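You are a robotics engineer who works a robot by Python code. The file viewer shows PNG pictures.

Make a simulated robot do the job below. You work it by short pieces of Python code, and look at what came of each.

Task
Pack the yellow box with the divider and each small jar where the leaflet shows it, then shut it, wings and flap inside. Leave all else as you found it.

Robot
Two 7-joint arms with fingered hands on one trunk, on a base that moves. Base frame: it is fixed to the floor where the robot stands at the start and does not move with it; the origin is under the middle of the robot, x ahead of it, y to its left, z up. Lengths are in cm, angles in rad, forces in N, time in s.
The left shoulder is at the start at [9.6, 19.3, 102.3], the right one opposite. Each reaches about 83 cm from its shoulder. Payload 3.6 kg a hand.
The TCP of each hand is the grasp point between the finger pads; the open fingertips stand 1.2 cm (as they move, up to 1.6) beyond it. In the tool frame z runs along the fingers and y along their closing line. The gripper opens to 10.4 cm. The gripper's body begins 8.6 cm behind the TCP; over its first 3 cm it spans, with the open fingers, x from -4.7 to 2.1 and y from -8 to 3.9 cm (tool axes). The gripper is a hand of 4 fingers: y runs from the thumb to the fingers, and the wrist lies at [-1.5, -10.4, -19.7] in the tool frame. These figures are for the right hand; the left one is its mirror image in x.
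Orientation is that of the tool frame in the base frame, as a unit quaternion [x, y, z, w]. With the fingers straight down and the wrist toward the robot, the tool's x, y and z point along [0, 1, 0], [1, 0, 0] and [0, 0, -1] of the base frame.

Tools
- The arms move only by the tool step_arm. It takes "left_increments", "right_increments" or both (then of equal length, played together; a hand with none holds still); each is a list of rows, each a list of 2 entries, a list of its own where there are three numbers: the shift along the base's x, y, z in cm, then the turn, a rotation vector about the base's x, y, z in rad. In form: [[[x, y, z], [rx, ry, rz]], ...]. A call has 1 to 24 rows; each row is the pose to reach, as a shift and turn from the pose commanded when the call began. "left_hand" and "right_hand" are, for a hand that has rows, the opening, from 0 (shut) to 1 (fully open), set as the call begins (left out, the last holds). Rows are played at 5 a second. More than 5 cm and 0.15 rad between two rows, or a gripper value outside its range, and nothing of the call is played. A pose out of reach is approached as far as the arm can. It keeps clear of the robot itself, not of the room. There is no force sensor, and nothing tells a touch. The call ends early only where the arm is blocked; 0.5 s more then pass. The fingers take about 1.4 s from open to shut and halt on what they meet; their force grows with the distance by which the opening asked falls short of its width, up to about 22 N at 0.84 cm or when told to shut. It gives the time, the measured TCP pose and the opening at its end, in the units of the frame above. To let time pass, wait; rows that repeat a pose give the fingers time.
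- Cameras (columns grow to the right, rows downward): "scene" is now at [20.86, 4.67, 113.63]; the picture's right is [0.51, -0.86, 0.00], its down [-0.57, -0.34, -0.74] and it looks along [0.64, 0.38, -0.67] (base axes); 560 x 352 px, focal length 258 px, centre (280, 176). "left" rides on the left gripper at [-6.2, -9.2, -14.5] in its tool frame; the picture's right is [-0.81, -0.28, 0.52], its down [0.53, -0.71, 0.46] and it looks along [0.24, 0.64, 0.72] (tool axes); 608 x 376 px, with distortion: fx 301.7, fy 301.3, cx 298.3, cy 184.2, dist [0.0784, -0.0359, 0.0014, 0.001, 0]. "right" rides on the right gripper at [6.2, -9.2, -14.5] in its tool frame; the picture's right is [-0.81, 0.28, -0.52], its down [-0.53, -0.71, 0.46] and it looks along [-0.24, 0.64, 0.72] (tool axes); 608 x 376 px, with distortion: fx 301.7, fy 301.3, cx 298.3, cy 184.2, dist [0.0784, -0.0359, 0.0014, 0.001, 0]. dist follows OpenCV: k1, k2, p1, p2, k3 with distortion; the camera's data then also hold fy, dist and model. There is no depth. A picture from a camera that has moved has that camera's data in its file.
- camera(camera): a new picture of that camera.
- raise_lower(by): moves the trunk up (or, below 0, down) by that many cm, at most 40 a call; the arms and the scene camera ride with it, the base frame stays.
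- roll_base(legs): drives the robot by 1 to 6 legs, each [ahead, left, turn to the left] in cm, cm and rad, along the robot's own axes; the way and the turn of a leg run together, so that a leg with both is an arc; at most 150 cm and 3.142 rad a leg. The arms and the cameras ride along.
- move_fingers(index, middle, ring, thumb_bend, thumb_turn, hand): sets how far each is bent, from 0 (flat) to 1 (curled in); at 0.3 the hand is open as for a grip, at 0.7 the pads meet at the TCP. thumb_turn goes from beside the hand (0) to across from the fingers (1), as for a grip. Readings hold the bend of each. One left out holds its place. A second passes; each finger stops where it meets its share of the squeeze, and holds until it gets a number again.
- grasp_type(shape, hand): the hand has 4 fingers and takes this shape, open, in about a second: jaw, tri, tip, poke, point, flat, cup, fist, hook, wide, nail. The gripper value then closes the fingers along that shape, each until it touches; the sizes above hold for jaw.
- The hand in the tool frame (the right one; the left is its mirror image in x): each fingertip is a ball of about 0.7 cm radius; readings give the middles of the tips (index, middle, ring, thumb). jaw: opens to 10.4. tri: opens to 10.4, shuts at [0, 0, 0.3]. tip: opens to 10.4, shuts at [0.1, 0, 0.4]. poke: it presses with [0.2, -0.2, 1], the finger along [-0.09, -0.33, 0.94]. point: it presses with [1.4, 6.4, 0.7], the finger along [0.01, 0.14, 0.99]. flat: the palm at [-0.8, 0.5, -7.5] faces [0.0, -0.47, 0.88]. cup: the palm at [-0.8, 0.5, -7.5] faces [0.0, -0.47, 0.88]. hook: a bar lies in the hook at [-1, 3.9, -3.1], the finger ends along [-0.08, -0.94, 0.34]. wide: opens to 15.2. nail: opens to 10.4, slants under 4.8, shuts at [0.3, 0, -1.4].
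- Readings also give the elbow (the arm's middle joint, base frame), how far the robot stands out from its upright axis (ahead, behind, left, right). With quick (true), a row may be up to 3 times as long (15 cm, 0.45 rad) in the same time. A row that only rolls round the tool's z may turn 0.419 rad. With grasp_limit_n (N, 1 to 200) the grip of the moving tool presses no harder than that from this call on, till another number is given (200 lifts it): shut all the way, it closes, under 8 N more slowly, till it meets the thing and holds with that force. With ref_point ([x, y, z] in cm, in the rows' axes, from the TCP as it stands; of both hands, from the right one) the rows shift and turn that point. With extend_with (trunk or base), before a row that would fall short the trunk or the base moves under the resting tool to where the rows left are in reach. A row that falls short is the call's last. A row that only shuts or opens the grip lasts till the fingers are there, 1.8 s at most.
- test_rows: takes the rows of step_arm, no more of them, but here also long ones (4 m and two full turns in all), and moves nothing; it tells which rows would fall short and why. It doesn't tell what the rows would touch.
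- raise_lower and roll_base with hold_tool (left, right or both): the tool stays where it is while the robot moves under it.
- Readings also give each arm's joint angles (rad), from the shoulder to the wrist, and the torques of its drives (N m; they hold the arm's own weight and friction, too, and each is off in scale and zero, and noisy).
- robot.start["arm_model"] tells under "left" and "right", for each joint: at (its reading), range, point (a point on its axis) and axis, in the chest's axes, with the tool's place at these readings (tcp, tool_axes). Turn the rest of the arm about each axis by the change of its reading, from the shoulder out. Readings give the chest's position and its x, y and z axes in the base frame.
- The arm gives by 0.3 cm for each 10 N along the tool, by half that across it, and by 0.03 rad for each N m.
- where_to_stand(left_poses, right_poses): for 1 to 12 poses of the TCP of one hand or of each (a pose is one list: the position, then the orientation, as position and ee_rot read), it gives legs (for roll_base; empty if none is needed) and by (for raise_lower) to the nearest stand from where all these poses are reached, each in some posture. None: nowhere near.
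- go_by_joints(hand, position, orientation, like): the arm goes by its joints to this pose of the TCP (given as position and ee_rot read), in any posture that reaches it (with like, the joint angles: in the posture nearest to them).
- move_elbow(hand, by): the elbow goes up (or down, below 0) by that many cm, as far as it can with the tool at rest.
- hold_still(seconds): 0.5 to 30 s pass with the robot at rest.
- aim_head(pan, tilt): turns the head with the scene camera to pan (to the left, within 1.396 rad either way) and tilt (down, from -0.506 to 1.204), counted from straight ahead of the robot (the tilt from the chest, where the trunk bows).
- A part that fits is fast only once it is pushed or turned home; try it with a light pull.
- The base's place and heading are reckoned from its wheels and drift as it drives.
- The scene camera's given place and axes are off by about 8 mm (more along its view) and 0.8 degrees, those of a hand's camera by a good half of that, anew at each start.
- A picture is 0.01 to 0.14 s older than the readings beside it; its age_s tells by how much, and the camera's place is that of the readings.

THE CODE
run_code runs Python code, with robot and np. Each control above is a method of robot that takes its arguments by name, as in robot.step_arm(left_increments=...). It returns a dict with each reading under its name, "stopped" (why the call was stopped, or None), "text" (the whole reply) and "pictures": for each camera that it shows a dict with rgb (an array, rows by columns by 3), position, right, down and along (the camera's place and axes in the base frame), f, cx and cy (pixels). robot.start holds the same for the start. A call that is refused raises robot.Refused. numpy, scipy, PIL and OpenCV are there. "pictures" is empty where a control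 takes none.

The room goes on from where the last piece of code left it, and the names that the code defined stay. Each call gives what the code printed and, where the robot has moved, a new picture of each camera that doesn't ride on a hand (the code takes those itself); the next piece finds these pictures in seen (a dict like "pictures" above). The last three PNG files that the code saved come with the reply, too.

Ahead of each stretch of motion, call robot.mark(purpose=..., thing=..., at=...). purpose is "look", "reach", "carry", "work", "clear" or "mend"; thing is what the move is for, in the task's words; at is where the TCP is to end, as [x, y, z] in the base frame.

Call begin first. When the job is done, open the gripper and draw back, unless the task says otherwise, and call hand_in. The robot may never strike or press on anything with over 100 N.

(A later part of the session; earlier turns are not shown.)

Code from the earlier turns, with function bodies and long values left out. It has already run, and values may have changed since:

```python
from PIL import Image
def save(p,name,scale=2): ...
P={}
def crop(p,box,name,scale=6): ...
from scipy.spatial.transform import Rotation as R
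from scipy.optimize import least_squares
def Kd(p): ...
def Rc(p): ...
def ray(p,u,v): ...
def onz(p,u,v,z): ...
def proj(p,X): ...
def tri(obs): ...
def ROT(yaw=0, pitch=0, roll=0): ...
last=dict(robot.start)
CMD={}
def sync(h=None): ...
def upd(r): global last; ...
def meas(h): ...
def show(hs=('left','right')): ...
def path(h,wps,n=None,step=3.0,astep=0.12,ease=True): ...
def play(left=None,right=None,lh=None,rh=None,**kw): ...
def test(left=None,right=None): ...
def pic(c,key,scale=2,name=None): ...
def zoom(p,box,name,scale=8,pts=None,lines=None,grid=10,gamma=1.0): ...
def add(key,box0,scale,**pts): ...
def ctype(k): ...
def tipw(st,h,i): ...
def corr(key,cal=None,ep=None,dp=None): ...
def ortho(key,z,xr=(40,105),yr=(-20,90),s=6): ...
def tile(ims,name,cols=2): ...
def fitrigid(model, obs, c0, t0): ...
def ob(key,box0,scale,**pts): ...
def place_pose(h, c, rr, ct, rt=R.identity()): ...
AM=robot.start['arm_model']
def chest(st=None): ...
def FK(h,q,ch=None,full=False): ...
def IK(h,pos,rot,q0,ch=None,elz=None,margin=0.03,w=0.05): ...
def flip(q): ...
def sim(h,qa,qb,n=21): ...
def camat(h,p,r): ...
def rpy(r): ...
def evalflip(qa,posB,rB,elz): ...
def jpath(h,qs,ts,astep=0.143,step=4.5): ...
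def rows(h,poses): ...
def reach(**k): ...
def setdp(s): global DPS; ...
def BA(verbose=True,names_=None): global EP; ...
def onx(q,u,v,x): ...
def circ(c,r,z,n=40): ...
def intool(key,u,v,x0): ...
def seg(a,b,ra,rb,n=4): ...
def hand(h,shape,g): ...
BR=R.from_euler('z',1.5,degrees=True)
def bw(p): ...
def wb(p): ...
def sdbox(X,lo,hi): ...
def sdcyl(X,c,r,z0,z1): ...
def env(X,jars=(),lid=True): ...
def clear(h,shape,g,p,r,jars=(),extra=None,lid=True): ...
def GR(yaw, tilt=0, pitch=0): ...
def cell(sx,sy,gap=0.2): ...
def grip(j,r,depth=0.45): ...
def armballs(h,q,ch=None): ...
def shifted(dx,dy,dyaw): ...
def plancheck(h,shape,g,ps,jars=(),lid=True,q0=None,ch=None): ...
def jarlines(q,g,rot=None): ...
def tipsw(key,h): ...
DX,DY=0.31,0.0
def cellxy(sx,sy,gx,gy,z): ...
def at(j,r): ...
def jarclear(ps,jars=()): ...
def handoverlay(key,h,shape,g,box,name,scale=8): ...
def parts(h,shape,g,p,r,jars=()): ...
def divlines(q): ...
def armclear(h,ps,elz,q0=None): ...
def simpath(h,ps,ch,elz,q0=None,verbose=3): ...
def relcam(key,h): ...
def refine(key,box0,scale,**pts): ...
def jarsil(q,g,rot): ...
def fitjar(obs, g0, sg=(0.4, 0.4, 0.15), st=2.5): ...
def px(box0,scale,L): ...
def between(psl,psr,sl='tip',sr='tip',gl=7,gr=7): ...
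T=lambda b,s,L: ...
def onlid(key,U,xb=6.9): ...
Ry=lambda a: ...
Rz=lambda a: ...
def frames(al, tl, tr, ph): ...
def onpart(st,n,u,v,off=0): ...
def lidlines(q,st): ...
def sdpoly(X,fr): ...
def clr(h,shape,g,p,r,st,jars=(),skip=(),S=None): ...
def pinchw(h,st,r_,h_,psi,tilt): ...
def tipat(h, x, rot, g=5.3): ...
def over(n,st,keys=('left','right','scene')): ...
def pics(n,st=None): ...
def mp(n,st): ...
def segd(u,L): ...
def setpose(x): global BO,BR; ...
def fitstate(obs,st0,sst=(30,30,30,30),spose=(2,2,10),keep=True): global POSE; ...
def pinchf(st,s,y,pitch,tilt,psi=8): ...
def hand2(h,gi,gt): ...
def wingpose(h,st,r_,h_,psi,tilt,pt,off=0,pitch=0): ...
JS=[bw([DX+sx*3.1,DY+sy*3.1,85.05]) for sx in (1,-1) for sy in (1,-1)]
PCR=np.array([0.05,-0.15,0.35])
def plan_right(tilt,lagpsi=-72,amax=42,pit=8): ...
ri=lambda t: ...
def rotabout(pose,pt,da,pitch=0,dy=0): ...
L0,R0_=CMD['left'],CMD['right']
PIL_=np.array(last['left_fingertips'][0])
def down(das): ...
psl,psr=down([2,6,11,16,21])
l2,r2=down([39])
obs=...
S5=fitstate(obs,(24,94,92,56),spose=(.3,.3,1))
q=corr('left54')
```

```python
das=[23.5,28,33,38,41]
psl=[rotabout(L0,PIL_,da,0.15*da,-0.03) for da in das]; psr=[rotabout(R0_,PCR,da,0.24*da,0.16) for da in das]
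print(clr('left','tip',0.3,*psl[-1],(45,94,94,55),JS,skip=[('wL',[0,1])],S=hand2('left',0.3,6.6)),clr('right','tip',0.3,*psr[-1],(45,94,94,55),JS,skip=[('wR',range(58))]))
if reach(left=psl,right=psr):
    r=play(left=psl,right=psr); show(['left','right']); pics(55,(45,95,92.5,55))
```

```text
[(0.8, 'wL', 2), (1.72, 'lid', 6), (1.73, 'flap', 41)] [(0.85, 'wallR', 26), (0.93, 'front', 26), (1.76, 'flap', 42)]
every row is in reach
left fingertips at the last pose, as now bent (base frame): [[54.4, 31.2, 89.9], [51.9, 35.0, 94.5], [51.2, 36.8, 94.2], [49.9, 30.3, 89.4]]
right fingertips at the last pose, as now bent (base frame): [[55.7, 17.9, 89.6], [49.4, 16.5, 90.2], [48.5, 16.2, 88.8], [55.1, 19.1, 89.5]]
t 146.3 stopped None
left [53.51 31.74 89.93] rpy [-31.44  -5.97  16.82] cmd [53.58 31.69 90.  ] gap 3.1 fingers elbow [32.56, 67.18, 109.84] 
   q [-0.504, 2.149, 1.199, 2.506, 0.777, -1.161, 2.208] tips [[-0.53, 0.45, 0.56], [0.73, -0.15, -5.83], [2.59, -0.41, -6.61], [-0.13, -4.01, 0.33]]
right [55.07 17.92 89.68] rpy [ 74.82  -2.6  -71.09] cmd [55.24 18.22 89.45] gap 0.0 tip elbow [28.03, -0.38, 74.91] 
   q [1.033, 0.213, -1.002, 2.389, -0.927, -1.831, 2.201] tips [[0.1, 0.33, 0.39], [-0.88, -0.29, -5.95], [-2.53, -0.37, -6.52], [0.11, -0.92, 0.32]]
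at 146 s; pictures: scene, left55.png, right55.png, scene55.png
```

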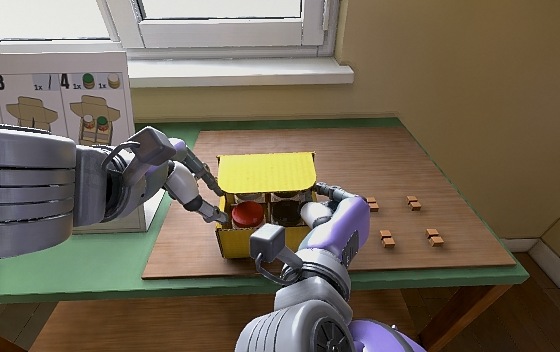

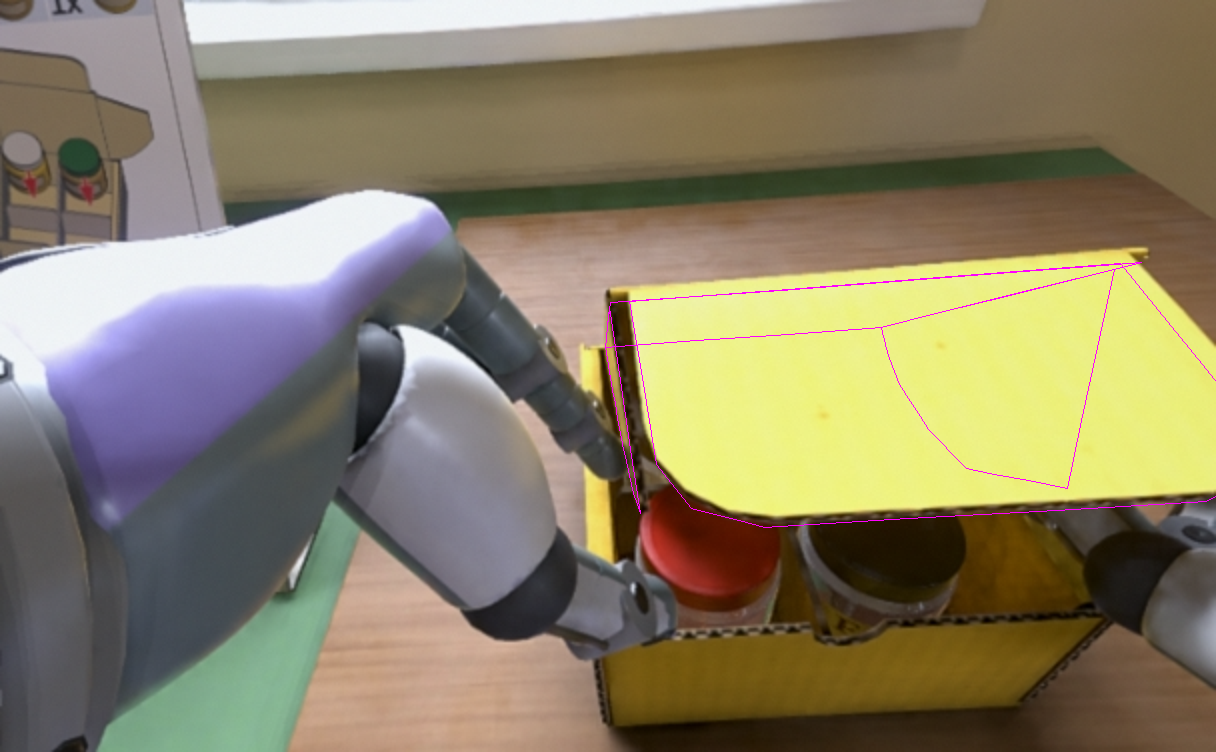

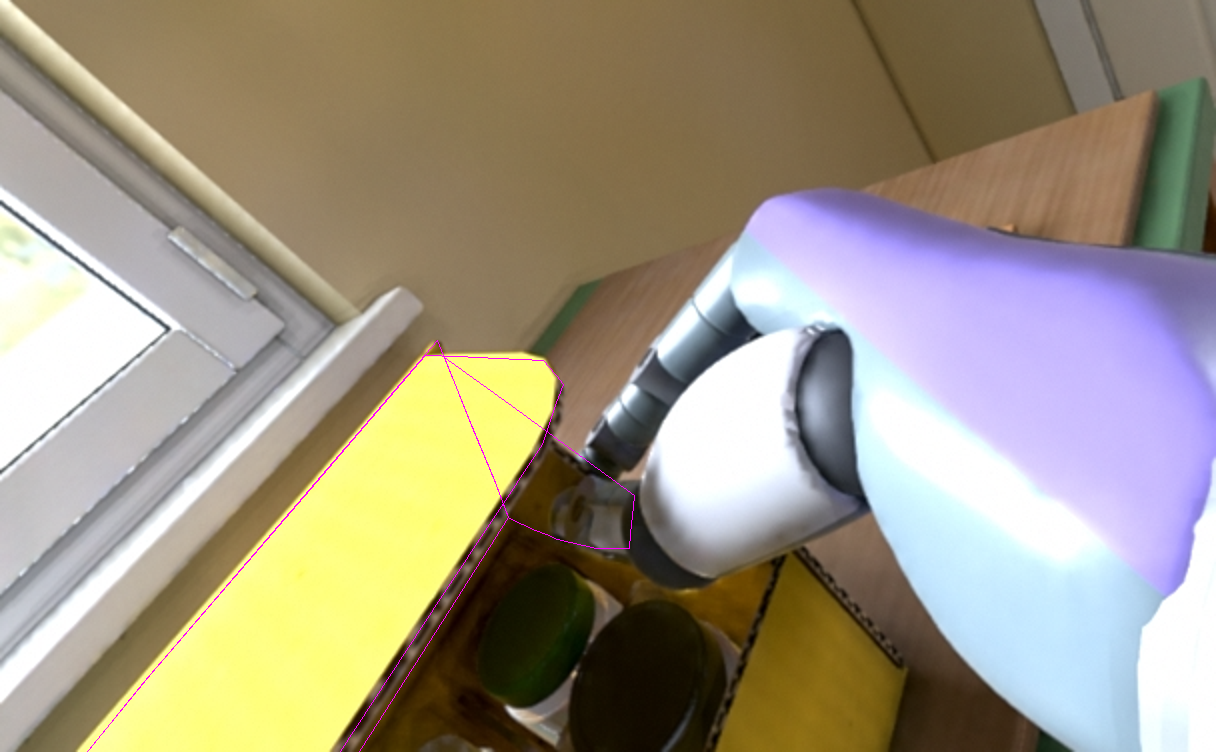

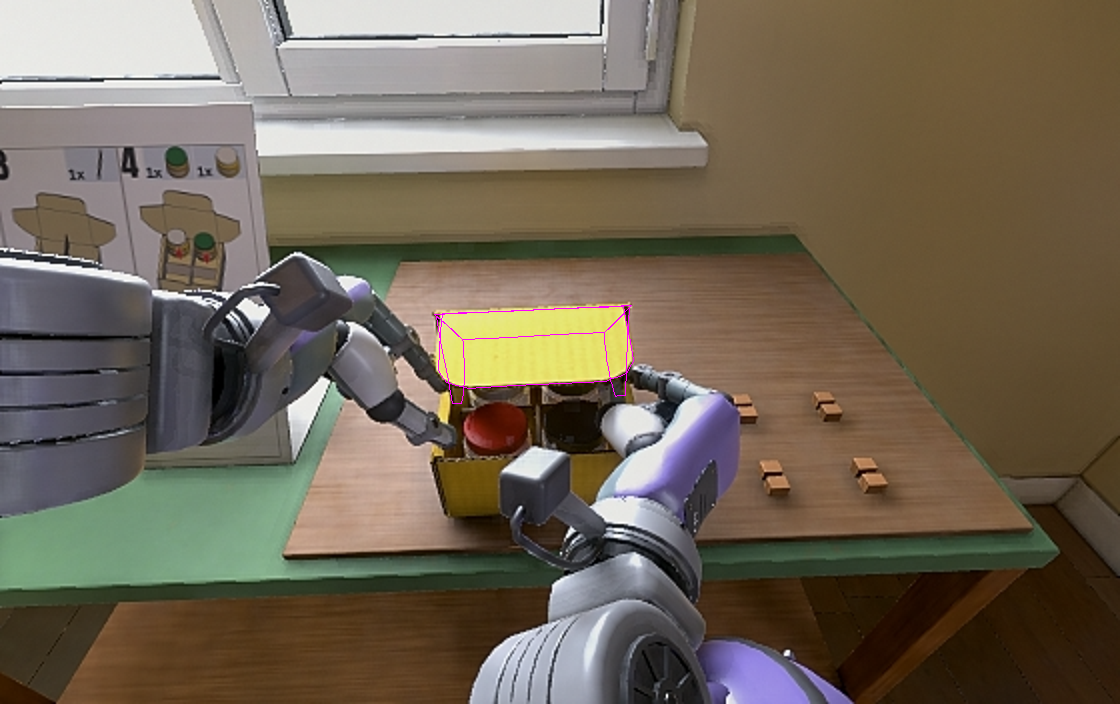

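```python
obs=[('scene55',(0,0),2,dict(wLfo=(432,457.5),fbl=(448,516),lidTL=(435,314),lidTR=(631,304),flapT=[(480,386),(580,382)])),
('right55',(0,0),2,dict(lidTR=(437,342),wRfo=(800,548),fbr=(905,668),flapT=[(380,690),(470,562),(545,440)])),
('left55',(0,0),2,dict(lidTL=(609,293),lidTR=(1146,251),wLbo=(581,345),fbl=(609,725),fbr=(1022,705),notchL=(812,627),notchR=(890,622),wLT=[(625,380),(636,460)],flapT=[(800,520),(1100,503)]))]
S6=fitstate(obs,(45,95,92,55),spose=(.3,.3,1),sst=(30,3,1,30))
JS=[bw([DX+sx*3.1,DY+sy*3.1,85.05]) for sx in (1,-1) for sy in (1,-1)]
TB=np.array([[0.1,0.7,0.4],[0.0,-0.8,0.3]]); TBR=np.array([0.72,0.78])
def flappose(st,s,y,rot):
    o,a,b,c,_=frames(*st)['flap']; W=rot.apply(TB); d=W@c-TBR; i=int(d.argmin())
    return o+a*s+b*y+c*(0.15+TBR[i])-W[i],rot
keyst=[((47,89,89,55),4.3),((48,89,89,85),4.4),((52,89,89,112),4.5),((66,89,89,111),4.2),((72,89,89,109),2.9)]
res=[]; q00=np.array(last['right_joint angles']); rg=np.array(AM['right']['range'])
for psi in (-60,-45,-30,-15,0,20,40):
  for tl in (-60,-45,-30,-15):
    for pit in (-10,0,15,30,45):
        rot=BR*Ry(-pit)*GR(psi,tl); ps=[flappose(st,s,-1.5,rot) for st,s in keyst]
        c=min(clr('right','tip',0.1,p,r_,st,JS,skip=[('flap',[0,1,34,35]),('front',[0,34])])[0] for (p,r_),(st,s) in zip(ps,keyst))
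        if c[0]<0.35: continue
        sh=FK('right',q00,None,True)[2][1]; d=min(np.linalg.norm(p+r_.apply([-1.5,-10.4,-19.7])-sh) for p,r_ in ps)
        res.append((round(np.degrees((rot*CMD['right'][1].inv()).magnitude())),psi,tl,pit,c,round(d,1)))
E=FK('right',q00,None,True)[2]; print(sh,np.linalg.norm(E[5]-E[1]))
for qq in (2.3,2.4,2.5): E=FK('right',np.r_[q00[:3],qq,q00[4:]],None,True)[2]; print(qq,np.linalg.norm(E[5]-E[1]))
for x in sorted(res): print(x)
```

```text
pose [-0.59 -1.48  1.59] state [44.6 95.9 92.  56. ]
{('right55', 'wRfo'): [-3.8, -7.0], ('right55', 'fbr'): [1.2, 1.8], ('right55', 'flapT'): [1.6, 0.9, 0.0], ('left55', 'fbr'): [-3.6, 0.2]}
[ 14.6    3.95 102.82] 27.561178857366418
2.3 29.910927020478088
2.4 27.267002471267944
2.5 24.5575015141131
(13, -60, -60, 15, (0.47, 'flap', 28), np.float64(22.4))
(15, -60, -45, 30, (0.7, 'flap', 28), np.float64(23.5))
(19, -60, -30, 45, (0.65, 'front', 35), np.float64(25.2))
(20, -60, -60, 0, (0.72, 'flap', 2), np.float64(23.3))
(20, -60, -45, 15, (0.77, 'flap', 2), np.float64(23.8))
(22, -60, -30, 30, (0.86, 'flap', 2), np.float64(25.2))
(26, -60, -15, 45, (0.79, 'front', 35), np.float64(27.1))
(28, -60, -60, -10, (0.53, 'flap', 2), np.float64(24.9))
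(30, -45, -45, 30, (0.65, 'flap', 27), np.float64(20.5))
(32, -60, -45, 0, (0.45, 'flap', 2), np.float64(26.5))
(32, -45, -45, 15, (0.48, 'flap', 2), np.float64(21.0))
(33, -60, -30, 15, (0.51, 'flap', 2), np.float64(27.3))
(33, -45, -30, 45, (0.71, 'flap', 36), np.float64(22.4))
(34, -45, -30, 30, (0.65, 'flap', 2), np.float64(22.2))
(35, -60, -15, 30, (0.6, 'flap', 2), np.float64(28.7))
(37, -45, -15, 45, (0.8, 'front', 35), np.float64(24.5))
(44, -45, -15, 30, (0.44, 'flap', 2), np.float64(25.9))
(45, -30, -45, 30, (0.48, 'flap', 2), np.float64(19.1))
(47, -30, -30, 45, (0.76, 'flap', 36), np.float64(20.2))
(48, -30, -30, 30, (0.43, 'flap', 2), np.float64(20.3))
(51, -30, -15, 45, (0.73, 'flap', 2), np.float64(22.2))
(62, -15, -30, 45, (0.63, 'flap', 2), np.float64(19.1))
(65, -15, -15, 45, (0.63, 'flap', 2), np.float64(20.4))
(79, 0, -15, 45, (0.57, 'flap', 2), np.float64(19.6))
at 146 s; pictures: none, as the robot has not moved
```

```python
PTL=np.array(last['left_fingertips'][3]); print(PTL)
def lidpose(al,u,y,rot,off=0.0): return onpart((al,89,89,90),'lid',u,y,0.15+0.76+off)-rot.apply(PTL),rot
def h2h(pl,pr,gr=0.1):
    A_=hand2('left',0.3,6.6);B_=hand('right','tip',gr); X=pl[0]+pl[1].apply(A_[:,:3]);Y=pr[0]+pr[1].apply(B_[:,:3])
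    D=np.linalg.norm(X[:,None]-Y[None],axis=2)-A_[:,3:4]-B_[None,:,3]; return round(D.min(),1)
for rL in (GR(5,30,0),GR(-15,25,0)):
  print('left',[clr('left','tip',0,*lidpose(al,11.3,2.5,rL),(al,89,89,90),JS,skip=[('lid',[34])],S=hand2('left',0.3,6.6))[0] for al in (45,66,90)])
  print(robot.test_rows(left_increments=rows('left',[lidpose(al,11.3,2.5,rL) for al in (45,55,66,80,90)]))['text'].split('\n')[0][:200])
  for psi,tl,pit in [(-60,-15,45),(-60,-30,30),(-60,-45,15),(-70,-40,20),(-45,-15,45),(-75,-30,30)]:
    rot=BR*Ry(-pit)*GR(psi,tl); ps=[flappose(st,s,-2.0,rot) for st,s in keyst]
    print(psi,tl,pit,[h2h(lidpose(st[0],11.3,2.5,rL),p) for (st,s),p in zip(keyst,ps)],robot.test_rows(right_increments=rows('right',ps))['text'].split('\n')[0][:160])
```

```text
[-0.13 -4.01  0.33]
left [(0.29, 'lid', 35), (0.5, 'lid', 35), (-0.04, 'lid', 0)]
every row is in reach
-60 -15 45 [np.float64(6.6), np.float64(6.3), np.float64(5.7), np.float64(5.5), np.float64(4.7)] every row is in reach
-60 -30 30 [np.float64(6.5), np.float64(6.3), np.float64(5.7), np.float64(5.5), np.float64(4.7)] every row is in reach
-60 -45 15 [np.float64(6.5), np.float64(6.3), np.float64(5.7), np.float64(5.4), np.float64(4.7)] right hand would fall short: row 1 (row 1: joint 4 at its end (1 is at the shoulder); short by 2.7 cm and 0.122 rad; another posture of the arm reaches the last
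-70 -40 20 [np.float64(6.6), np.float64(6.1), np.float64(5.4), np.float64(5.2), np.float64(4.5)] every row is in reach
-45 -15 45 [np.float64(6.5), np.float64(6.2), np.float64(5.7), np.float64(5.6), np.float64(4.9)] right hand would fall short: row 1 (row 1: joint 4 at its end (1 is at the shoulder); short by 0.9 cm and 0.07 rad; another posture of the arm reaches the last 
-75 -30 30 [np.float64(6.6), np.float64(5.9), np.float64(5.3), np.float64(5.1), np.float64(4.3)] every row is in reach
left [(0.46, 'lid', 35), (0.63, 'lid', 35), (-0.04, 'lid', 0)]
every row is in reach
-60 -15 45 [np.float64(6.6), np.float64(6.3), np.float64(5.7), np.float64(5.5), np.float64(4.8)] every row is in reach
-60 -30 30 [np.float64(6.6), np.float64(6.3), np.float64(5.7), np.float64(5.5), np.float64(4.7)] every row is in reach
-60 -45 15 [np.float64(6.6), np.float64(6.3), np.float64(5.7), np.float64(5.4), np.float64(4.7)] right hand would fall short: row 1 (row 1: joint 4 at its end (1 is at the shoulder); short by 2.7 cm and 0.122 rad; another posture of the arm reaches the last
-70 -40 20 [np.float64(6.6), np.float64(6.1), np.float64(5.5), np.float64(5.2), np.float64(4.5)] every row is in reach
-45 -15 45 [np.float64(6.6), np.float64(6.2), np.float64(5.8), np.float64(5.6), np.float64(4.9)] right hand would fall short: row 1 (row 1: joint 4 at its end (1 is at the shoulder); short by 0.9 cm and 0.07 rad; another posture of the arm reaches the last 
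-75 -30 30 [np.float64(6.6), np.float64(6.0), np.float64(5.4), np.float64(5.1), np.float64(4.4)] every row is in reach
at 146 s; pictures: scene
```

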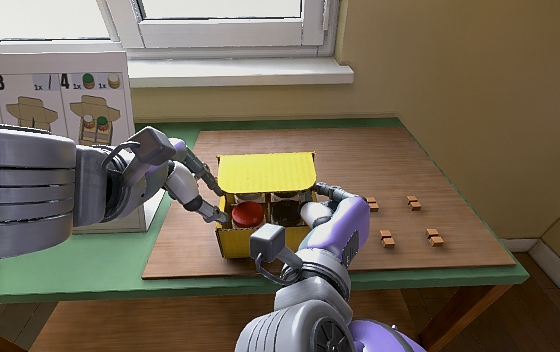

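```python
rL=GR(2,28,0); UL,YL=11.2,2.0; AL=S6[0]
p0,r0=CMD['left']; g=lidpose(AL,UL,YL,rL,0.02); ri=lambda t:R.from_rotvec((rL*r0.inv()).as_rotvec()*t)*r0
wp=[(p0+BR.apply([0.3,1.7,0.5]),ri(.1)),(p0+BR.apply([3.5,2.8,4.0]),ri(.4)),(g[0]+BR.apply([0.3,4.8,1.3]),ri(.8)),(g[0]+BR.apply([0.7,1.3,0.9]),ri(1)),g]
psl=path('left',wp,step=2.2); print(len(psl))
print([clr('left','tip',0,p,r_,(AL,90,90,56),JS,S=hand2('left',0.3,6.6))[0] for p,r_ in psl]); print(min(h2h(p,CMD['right']) for p in psl))
if reach(left=psl):
    robot.mark(purpose='reach',thing='lid of the yellow box',at=g[0].tolist())
    r=play(left=psl); show(['left']); pics(56,(AL,89,92,56))
```

```text
10
[(1.13, 'wL', 0), (1.94, 'wL', 0), (2.46, 'wL', 34), (2.33, 'wL', 34), (1.51, 'wL', 34), (0.87, 'lid', 34), (1.18, 'lid', 34), (1.24, 'lid', 34), (0.89, 'lid', 34), (-0.0, 'lid', 34)]
6.4
every row is in reach
left fingertips at the last pose, as now bent (base frame): [[62.0, 26.2, 94.7], [61.1, 30.3, 99.7], [60.9, 32.3, 99.5], [57.5, 26.5, 94.7]]
t 148.8 stopped None
left [61.47 26.96 95.13] rpy [-27.92  -0.08   2.02] cmd [61.46 26.94 94.91] gap 3.0 fingers elbow [36.61, 62.36, 114.63] 
   q [-0.415, 2.37, 1.23, 2.002, 1.335, -0.86, 1.602] tips [[-0.53, 0.45, 0.56], [0.73, -0.15, -5.83], [2.59, -0.41, -6.61], [0.02, -3.96, 0.4]]
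at 149 s; pictures: scene, left56.png, right56.png, scene56.png
```

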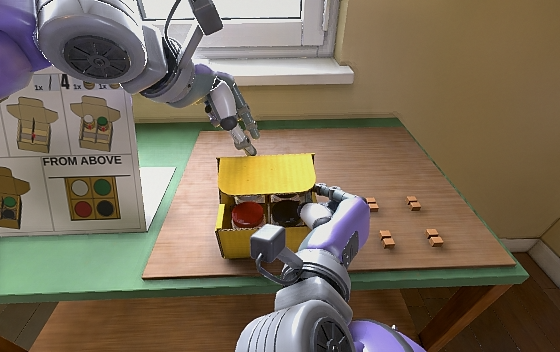

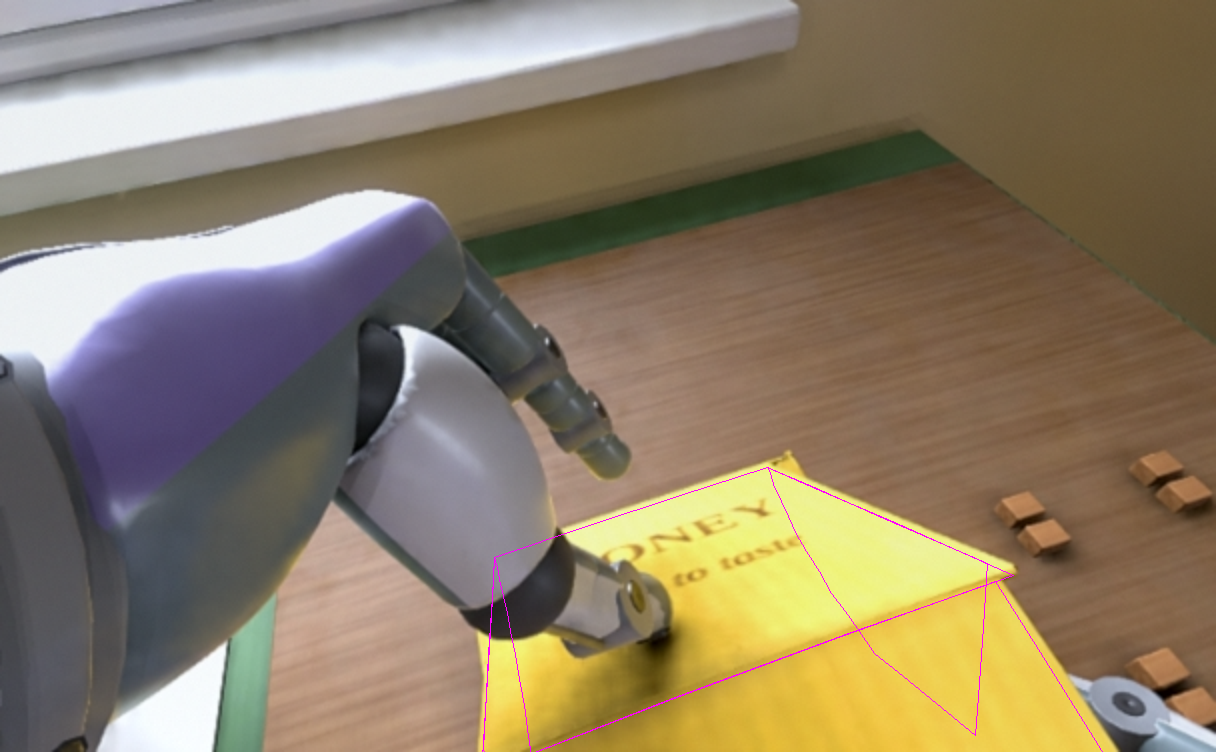

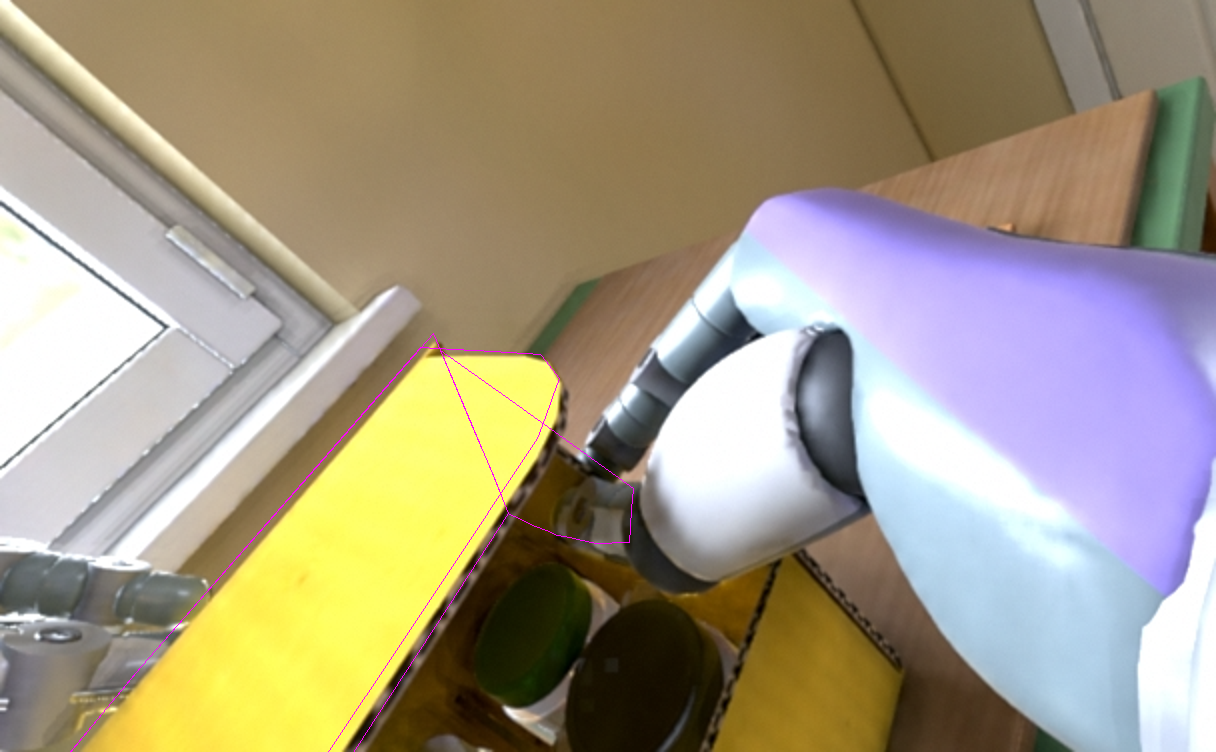

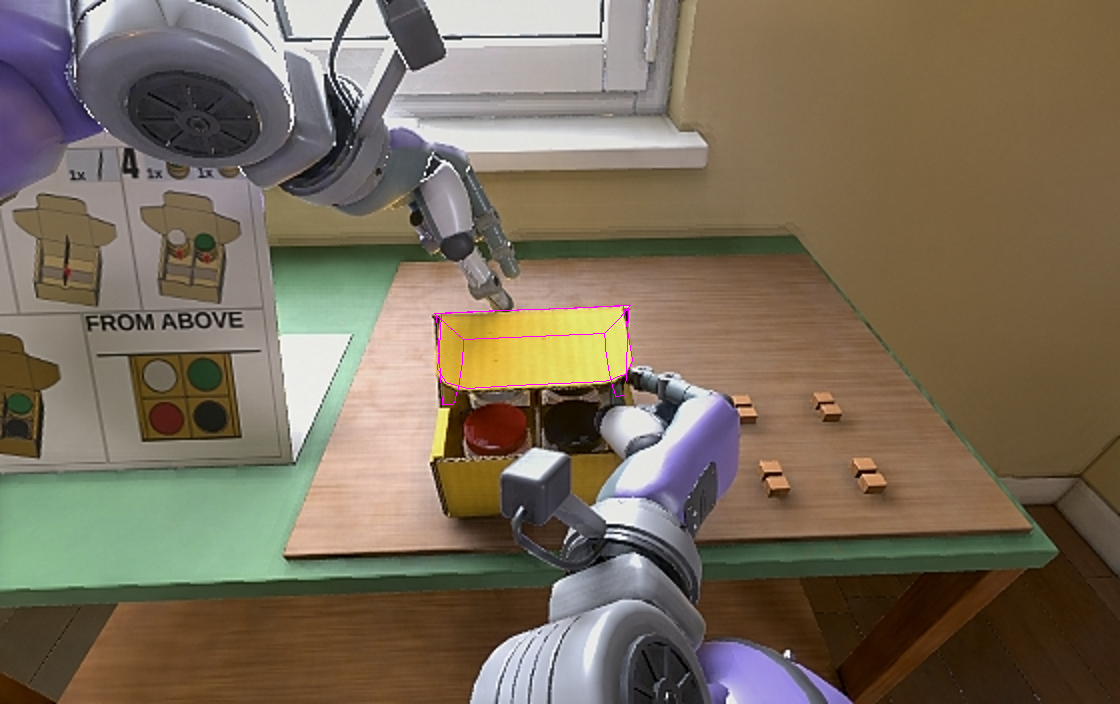

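```python
a=zoom(P['scene55'],(205,145,275,240),'a.png',8,grid=0,gamma=0.6); b=zoom(P['scene56'],(205,145,275,240),'b.png',8,grid=0,gamma=0.6)
im=Image.new('RGB',(a.width*2,a.height)); im.paste(a,(0,0)); im.paste(b,(a.width,0)); im.save('a.png')
q=corr('scene56'); zoom(P['scene56'],(205,145,335,240),'b.png',9,grid=0,gamma=0.6,lines=lidlines(q,(45,88,92,56))+divlines(q))
```

```text
at 149 s; pictures: a.png, b.png
```

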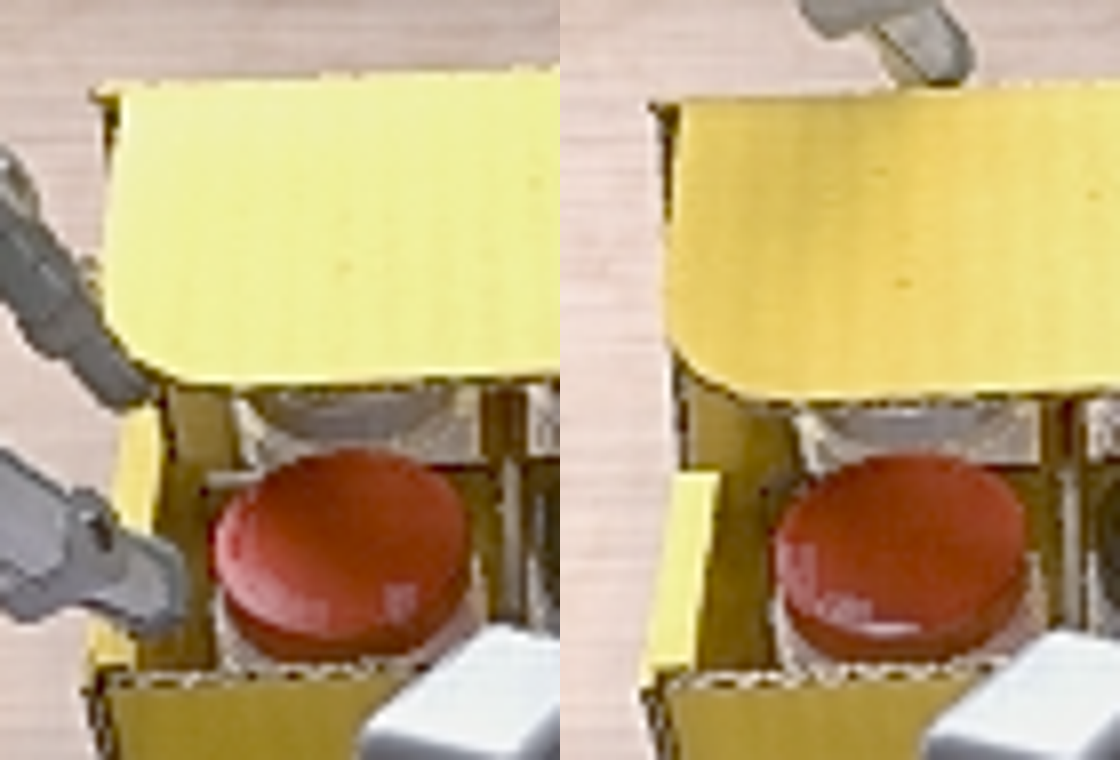

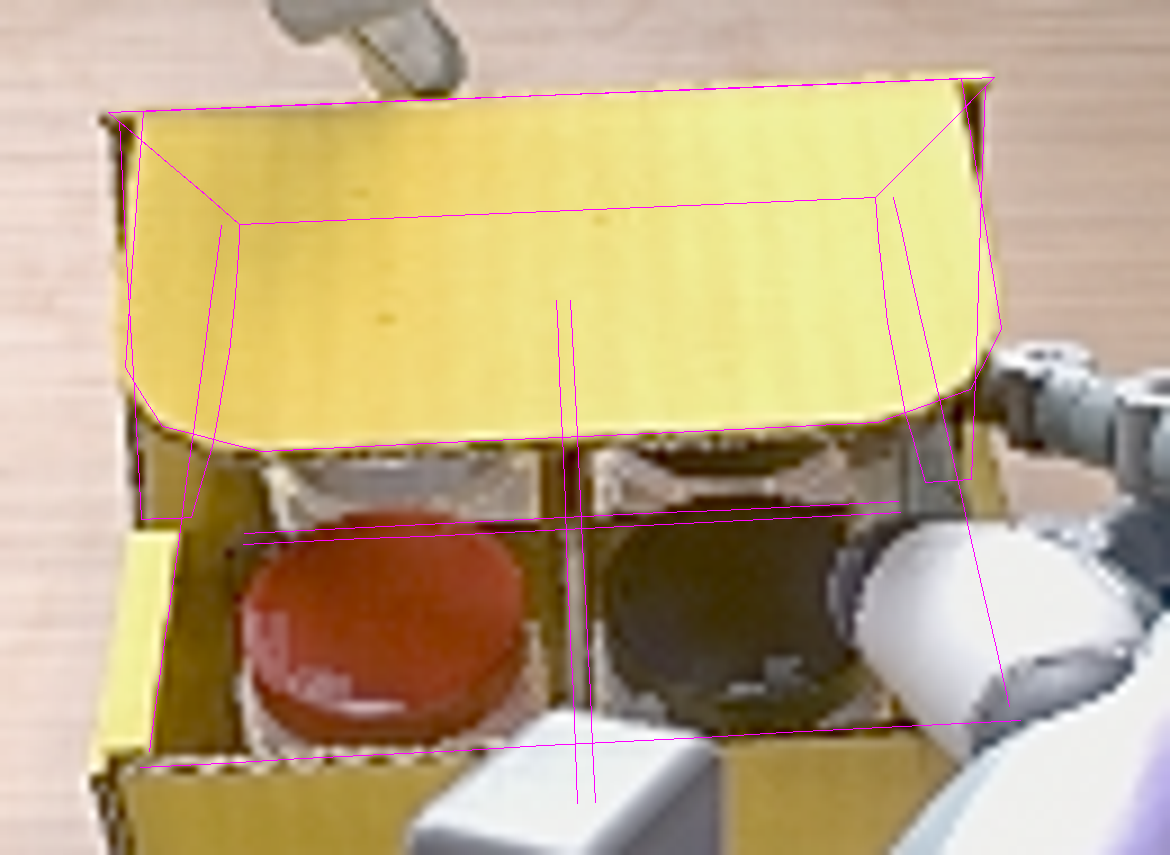

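```python
AL=45.3; GP=1.25
TB=np.array([[0.05,GP/2+0.68,0.42],[0.0,-GP/2-0.72,0.3]])
def flappose(st,s,y,rot,off=0):
    o,a,b,c,_=frames(*st)['flap']; W=rot.apply(TB); d=W@c-TBR; i=int(d.argmin()); m=W.mean(0)
    p=o+a*s+b*y-m; p=p+c*(0.15+off-((p+W[i]-o)@c-TBR[i])); return p,rot
rR=BR*Ry(-33)*GR(-68,-28); p0,r0=CMD['right']; ri=lambda t:R.from_rotvec((rR*r0.inv()).as_rotvec()*t)*r0
S7=(AL,88,88,56); g=flappose(S7,4.1,-1.0,rR,0.5); print(wb(p0),wb(g[0]))
B=lambda v:BR.apply(v)
wp=[(p0+B([-1.5,-0.25,0]),r0),(p0+B([-3.3,-0.9,0.3]),ri(.05)),(p0+B([-4.3,-2.4,3.2]),ri(.3)),(p0+B([-4.4,-1.9,7.0]),ri(.65)),(g[0]+B([0,-2.5,0.7]),ri(.9)),g]
psr=[(p0+B([0,-0.1,0]),r0)]+path('right',wp,step=2.2); print(len(psr))
print([clr('right','tip',GP,p,r_,S7,JS)[0] for p,r_ in psr]); print(min(h2h(CMD['left'],p) for p in psr))
keyst=[((46,88,88,62),4.1),((47,88,88,85),4.2),((49,88,88,112),4.3),((66,88,88,111),4.0),((71,88,88,109),3.0)]
ps=[flappose(st,s,-1.0,rR) for st,s in keyst]
for (st,s),p in zip(keyst,ps): print(st,wb(p[0]).round(2),clr('right','tip',GP,*p,st,JS,skip=[('flap',[0,34])]),h2h(lidpose(st[0],UL,YL,rL),p))
print(robot.test_rows(right_increments=rows('right',psr+ps))['text'].split('\n')[0][:300])
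```

```text
[-2.96 -6.18 89.45] [-7.32 -1.09 96.45]
11
[(-0.09, 'wR', 0), (-0.05, 'wR', 0), (0.39, 'wR', 0), (1.35, 'wR', 34), (1.45, 'flap', 36), (0.33, 'flap', 34), (0.87, 'flap', 34), (1.09, 'flap', 34), (1.22, 'flap', 34), (0.95, 'flap', 34), (0.51, 'flap', 34)]
5.7
(46, 88, 88, 62) [-7.32 -1.09 95.29] [(0.66, 'flap', 35), (2.87, 'lid', 0), (5.13, 'wR', 0)] 5.6
(47, 88, 88, 85) [-7.06 -1.09 93.34] [(0.73, 'flap', 1), (2.87, 'lid', 0), (4.49, 'wR', 0)] 5.4
(49, 88, 88, 112) [-6.15 -1.09 91.39] [(0.63, 'flap', 1), (2.88, 'lid', 2), (3.57, 'wR', 2)] 4.9
(66, 88, 88, 111) [-7.26 -1.09 87.77] [(0.5, 'flap', 1), (0.56, 'front', 34), (2.24, 'lid', 4)] 4.8
(71, 88, 88, 109) [-7.5  -1.09 87.6 ] [(0.47, 'flap', 1), (0.49, 'front', 34), (1.51, 'lid', 2)] 4.2
right hand would fall short: row 4, 5, 6, 7, 8 (row 4: joint 4 at its end (1 is at the shoulder); short by 0.6 cm and 0.017 rad; another posture of the arm reaches the last pose; with extend_with the robot looks for a place from which the rows are in reach)
at 149 s; pictures: scene
```

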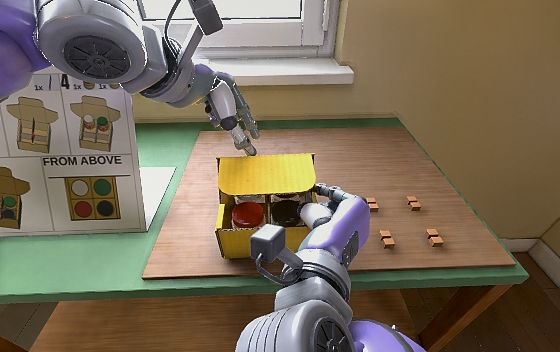

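```python
from scipy.optimize import minimize
qn=np.array(last['right_joint angles']); pp,rr_,E,_=FK('right',qn,None,True); SH=E[1]; WRI=rr_.inv().apply(E[5]-pp); print(WRI)
HS=hand('right','tip',GP); FR=frames(*S7)
def cl(p,r_):
    X=p+r_.apply(HS[:,:3]); Bx=wb(X); d=[sdpoly(X,FR[n]) for n in ('wR','flap','lid')]+[sdbox(Bx,[-7.1,-7.75,78.9],[7.1,7.75,86.12])]
    return np.min(d,0)-HS[:,3]
N=10
init=path('right',wp,n=N,ease=False)
x0=np.array([np.r_[p,(r_*r0.inv()).as_rotvec()] for p,r_ in init])
def full(x): return np.vstack([np.r_[p0+B([0,-0.1,0]),0,0,0],x.reshape(-1,6),x0[-1]])
def res(x):
    Y=full(x); e=[]; W=np.r_[1,1,1,12,12,12]
    e+=list((np.diff(Y,axis=0)*W).ravel()*0.15); e+=list((np.diff(Y,2,axis=0)*W).ravel()*0.3)
    Z=np.vstack([Y[1:-1],(Y[1:]+Y[:-1])/2]); need=np.r_[[0.15,0.6]+[0.8]*(N-3),[0.0,0.35]+[0.7]*(N-3)+[0.5]]
    for z,nd in zip(Z,need):
        r_=R.from_rotvec(z[3:])*r0; e+=[6*np.linalg.norm(np.minimum(cl(z[:3],r_)-nd,0)), 4*min(0,np.linalg.norm(z[:3]+r_.apply(WRI)-SH)-25.4)]
    return np.array(e)
s=least_squares(res,x0[:-1].ravel(),x_scale=np.tile([1,1,1,.1,.1,.1],N-1),max_nfev=60)
Y=full(s.x); psr=[(y[:3],R.from_rotvec(y[3:])*r0) for y in Y]
for p,r_ in psr: print(wb(p).round(1),np.degrees((r_*r0.inv()).as_rotvec()).round(),round(cl(p,r_).min(),2),round(np.linalg.norm(p+r_.apply(WRI)-SH),1),h2h(CMD['left'],(p,r_)))
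print(robot.test_rows(right_increments=rows('right',psr+ps))['text'].split('\n')[0][:300])
```

```text
[ -1.5  -10.44 -19.74]
[-3.  -6.3 89.4] [0. 0. 0.] -0.09 27.7 8.1
[-4.5 -6.8 90.5] [-2.  1. -3.] 0.32 26.8 8.5
[-5.7 -7.5 91.6] [-4.  2. -5.] 0.82 26.1 9.3
[-6.5 -8.4 92.6] [-6.  3. -8.] 0.8 25.6 10.2
[-7.1 -9.1 93.7] [ -8.   4. -10.] 0.8 25.4 10.9
[-7.3 -9.1 94.9] [ -9.   5. -11.] 0.8 25.4 11.0
[-7.4 -8.6 96.1] [-10.   7. -10.] 0.85 25.4 10.5
[-7.5 -7.4 96.8] [-11.   8.  -8.] 0.83 25.7 9.8
[-7.4 -5.6 96.9] [-12.   9.  -6.] 0.95 26.3 8.5
[-7.4 -3.4 96.8] [-13.  10.  -3.] 0.8 27.1 7.0
[-7.3 -1.1 96.5] [-14.  11.   0.] 0.51 28.1 5.7
every row is in reach
at 149 s; pictures: scene
```

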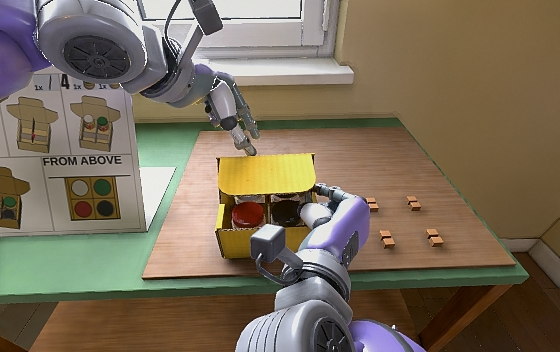

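```python
robot.mark(purpose='reach',thing='flap of the yellow box',at=psr[-1][0].tolist())
r=play(right=[psr[0]]+psr,rh=0.12); show(['right','left']); pics(57,S7)
zoom(P['scene57'],(190,130,350,270),'scene57.png',7,grid=0,gamma=0.7,lines=lidlines(corr('scene57'),S7))
```

```text
t 151.7 stopped None
right [50.69 22.92 96.6 ] rpy [ 59.11 -12.08 -68.41] cmd [50.61 23.07 96.45] gap 1.31 tip elbow [29.11, 15.09, 77.09] 
   q [1.096, -0.278, -0.993, 2.367, -1.23, -2.005, 1.429] tips [[0.08, 1.32, 0.34], [-0.8, -0.42, -4.86], [-2.48, -0.68, -5.45], [-0.02, -1.41, 0.29]]
left [61.52 26.98 95.12] rpy [-27.92  -0.08   2.02] cmd [61.46 26.94 94.91] gap 2.88 fingers elbow [36.27, 62.19, 113.83] 
   q [-0.414, 2.37, 1.23, 2.002, 1.339, -0.862, 1.6] tips [[-0.53, 0.45, 0.56], [0.73, -0.15, -5.83], [2.59, -0.41, -6.61], [0.17, -3.82, 0.33]]
at 152 s; pictures: scene, left57.png, right57.png, scene57.png
```

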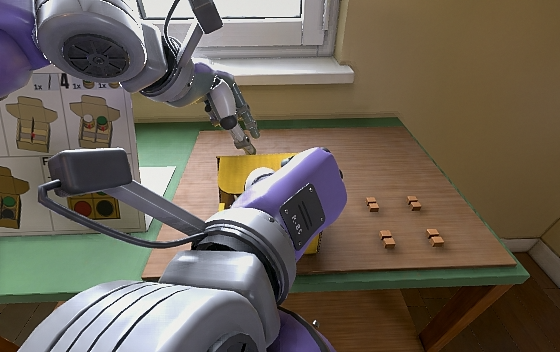

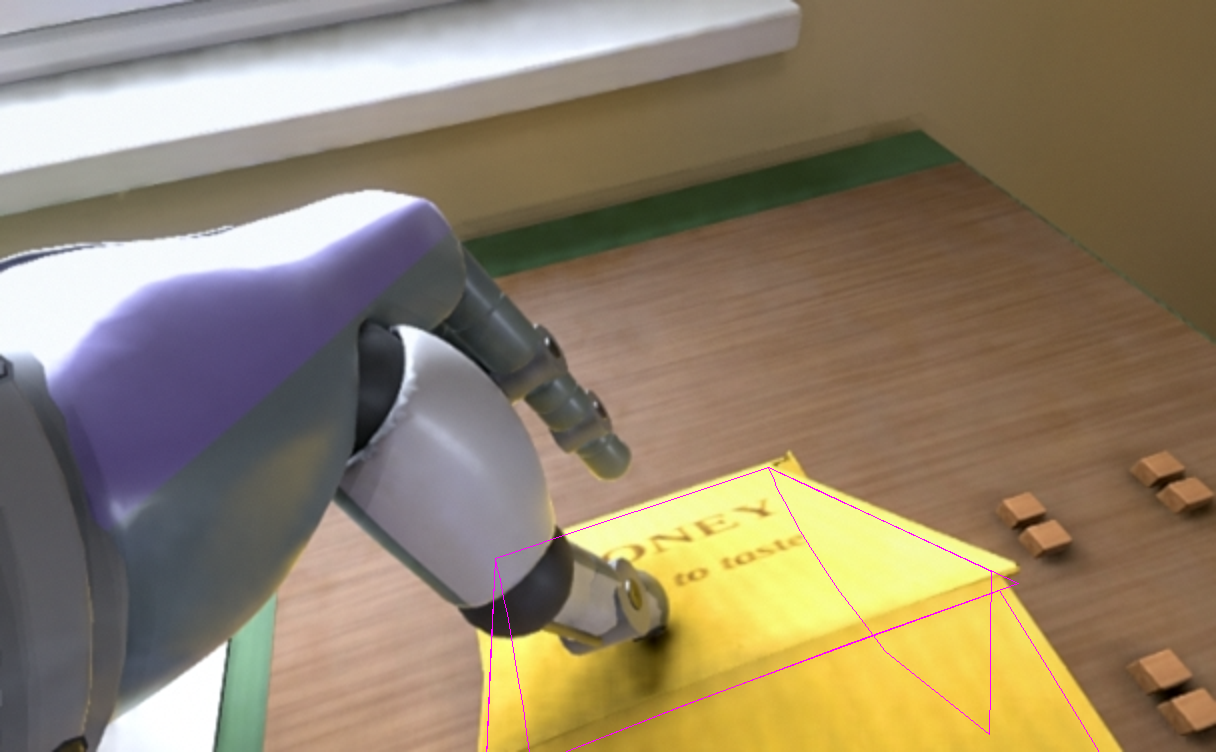

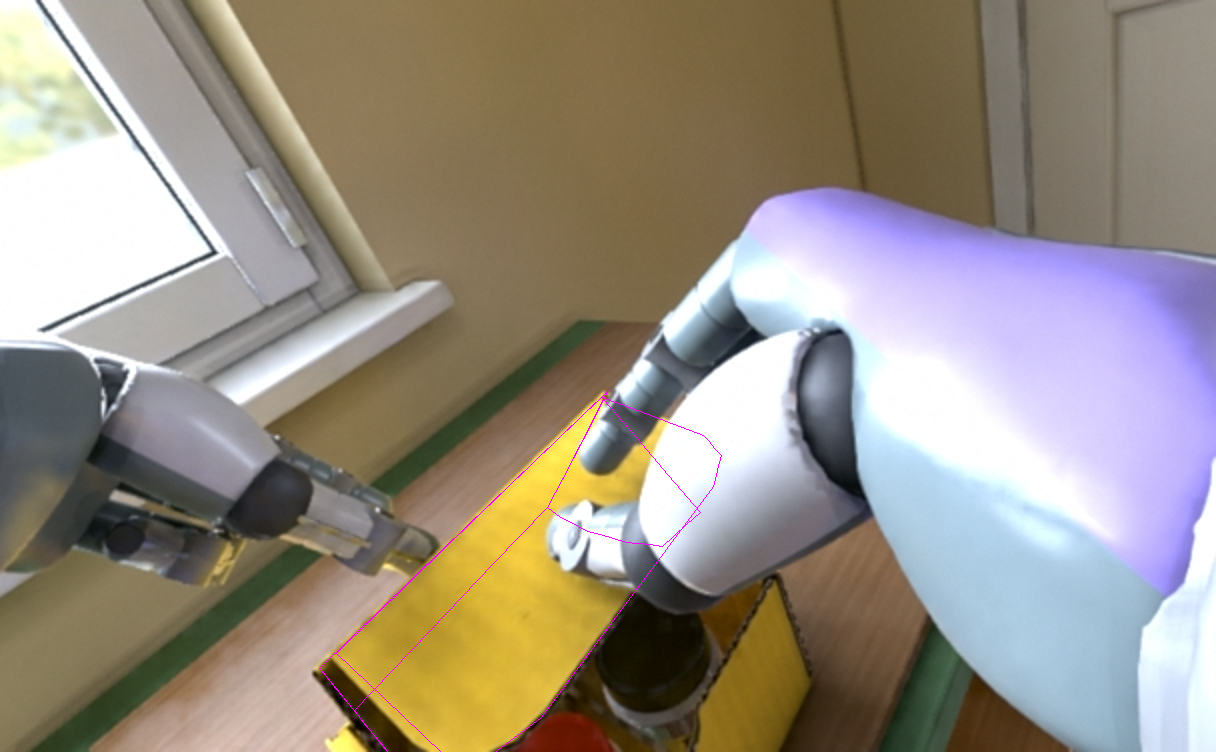

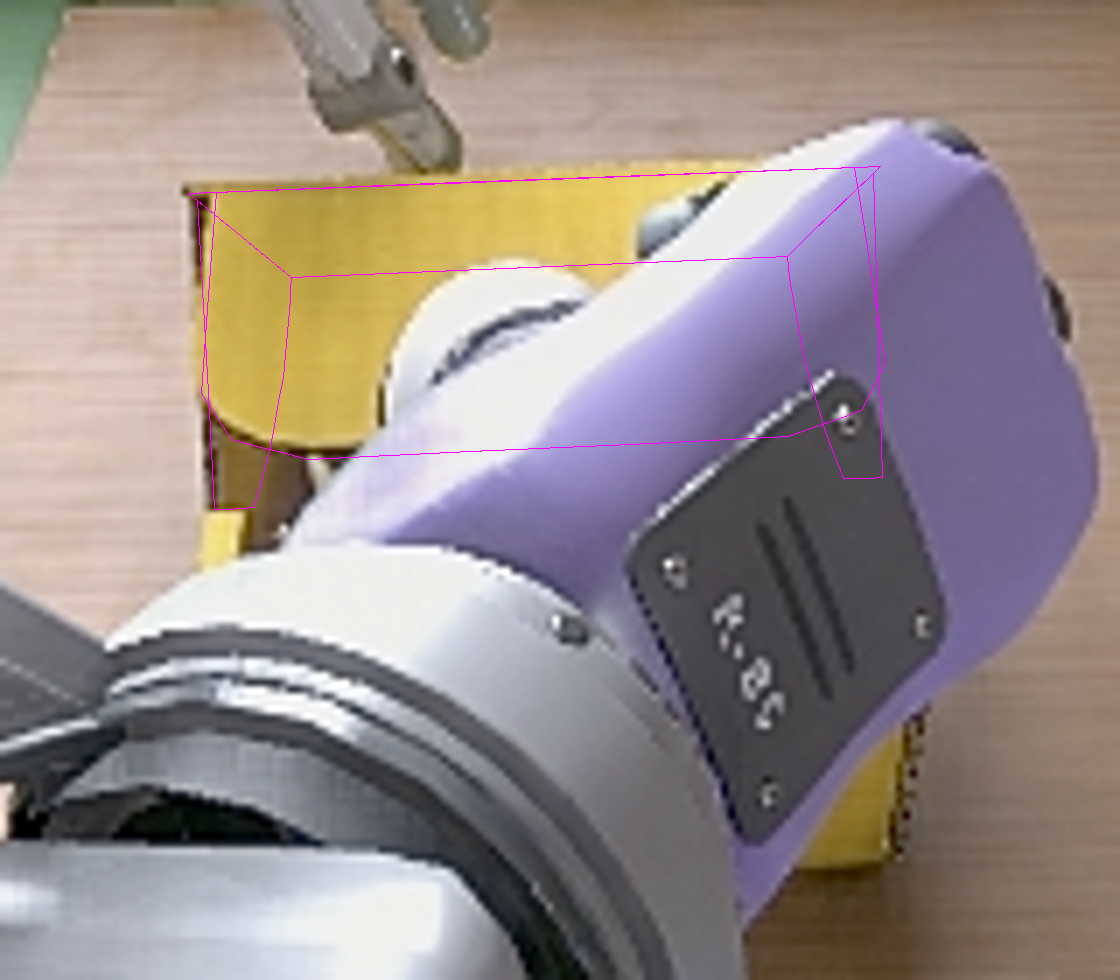

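```python
TB=np.array([last['right_fingertips'][0],last['right_fingertips'][3]]); PTL=np.array(last['left_fingertips'][3]); L1=CMD['left']; A1=44.8
K=[(45,61,4.1),(45.5,73,4.15),(46.5,86,4.2),(47.5,98,4.25),(48.5,107,4.3),(49.5,114,4.3)]
psr=[flappose((a,88,88,f),s_,-1.0,rR) for a,f,s_ in K]; psl=[rotabout(L1,PTL,a-A1) for a,f,s_ in K]
if reach(left=psl,right=psr):
    robot.mark(purpose='work',thing='flap of the yellow box',at=psr[-1][0].tolist())
    r=play(left=psl,right=psr); show(['right','left']); S8=(49.5,88,88,114); pics(58,S8)
    zoom(P['scene58'],(190,130,350,270),'scene58.png',7,grid=0,gamma=0.7,lines=lidlines(corr('scene58'),S8))
```

```text
every row is in reach
left fingertips at the last pose, as now bent (base frame): [[61.3, 26.2, 94.1], [60.5, 30.3, 99.1], [60.2, 32.2, 98.9], [57.0, 26.7, 94.0]]
right fingertips at the last pose, as now bent (base frame): [[52.7, 22.0, 91.4], [47.3, 22.1, 92.9], [45.9, 21.6, 91.8], [51.6, 24.4, 90.8]]
t 153.4 stopped None
right [51.61 23.08 91.15] rpy [ 59.27 -12.11 -68.42] cmd [51.91 23.12 91.17] gap 1.22 tip elbow [28.77, 9.64, 75.62] 
   q [1.061, -0.096, -1.066, 2.33, -1.126, -2.009, 1.682] tips [[0.07, 1.21, 0.38], [-0.8, -0.42, -4.86], [-2.48, -0.68, -5.45], [-0.02, -1.41, 0.29]]
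left [60.66 26.81 94.4 ] rpy [-27.92  -0.08   2.02] cmd [60.79 26.9  94.31] gap 3.09 fingers elbow [35.98, 62.47, 113.71] 
   q [-0.415, 2.361, 1.223, 2.035, 1.309, -0.862, 1.635] tips [[-0.53, 0.45, 0.56], [0.73, -0.15, -5.83], [2.59, -0.41, -6.61], [0.13, -3.97, 0.29]]
at 153 s; pictures: scene, left58.png, right58.png, scene58.png
```

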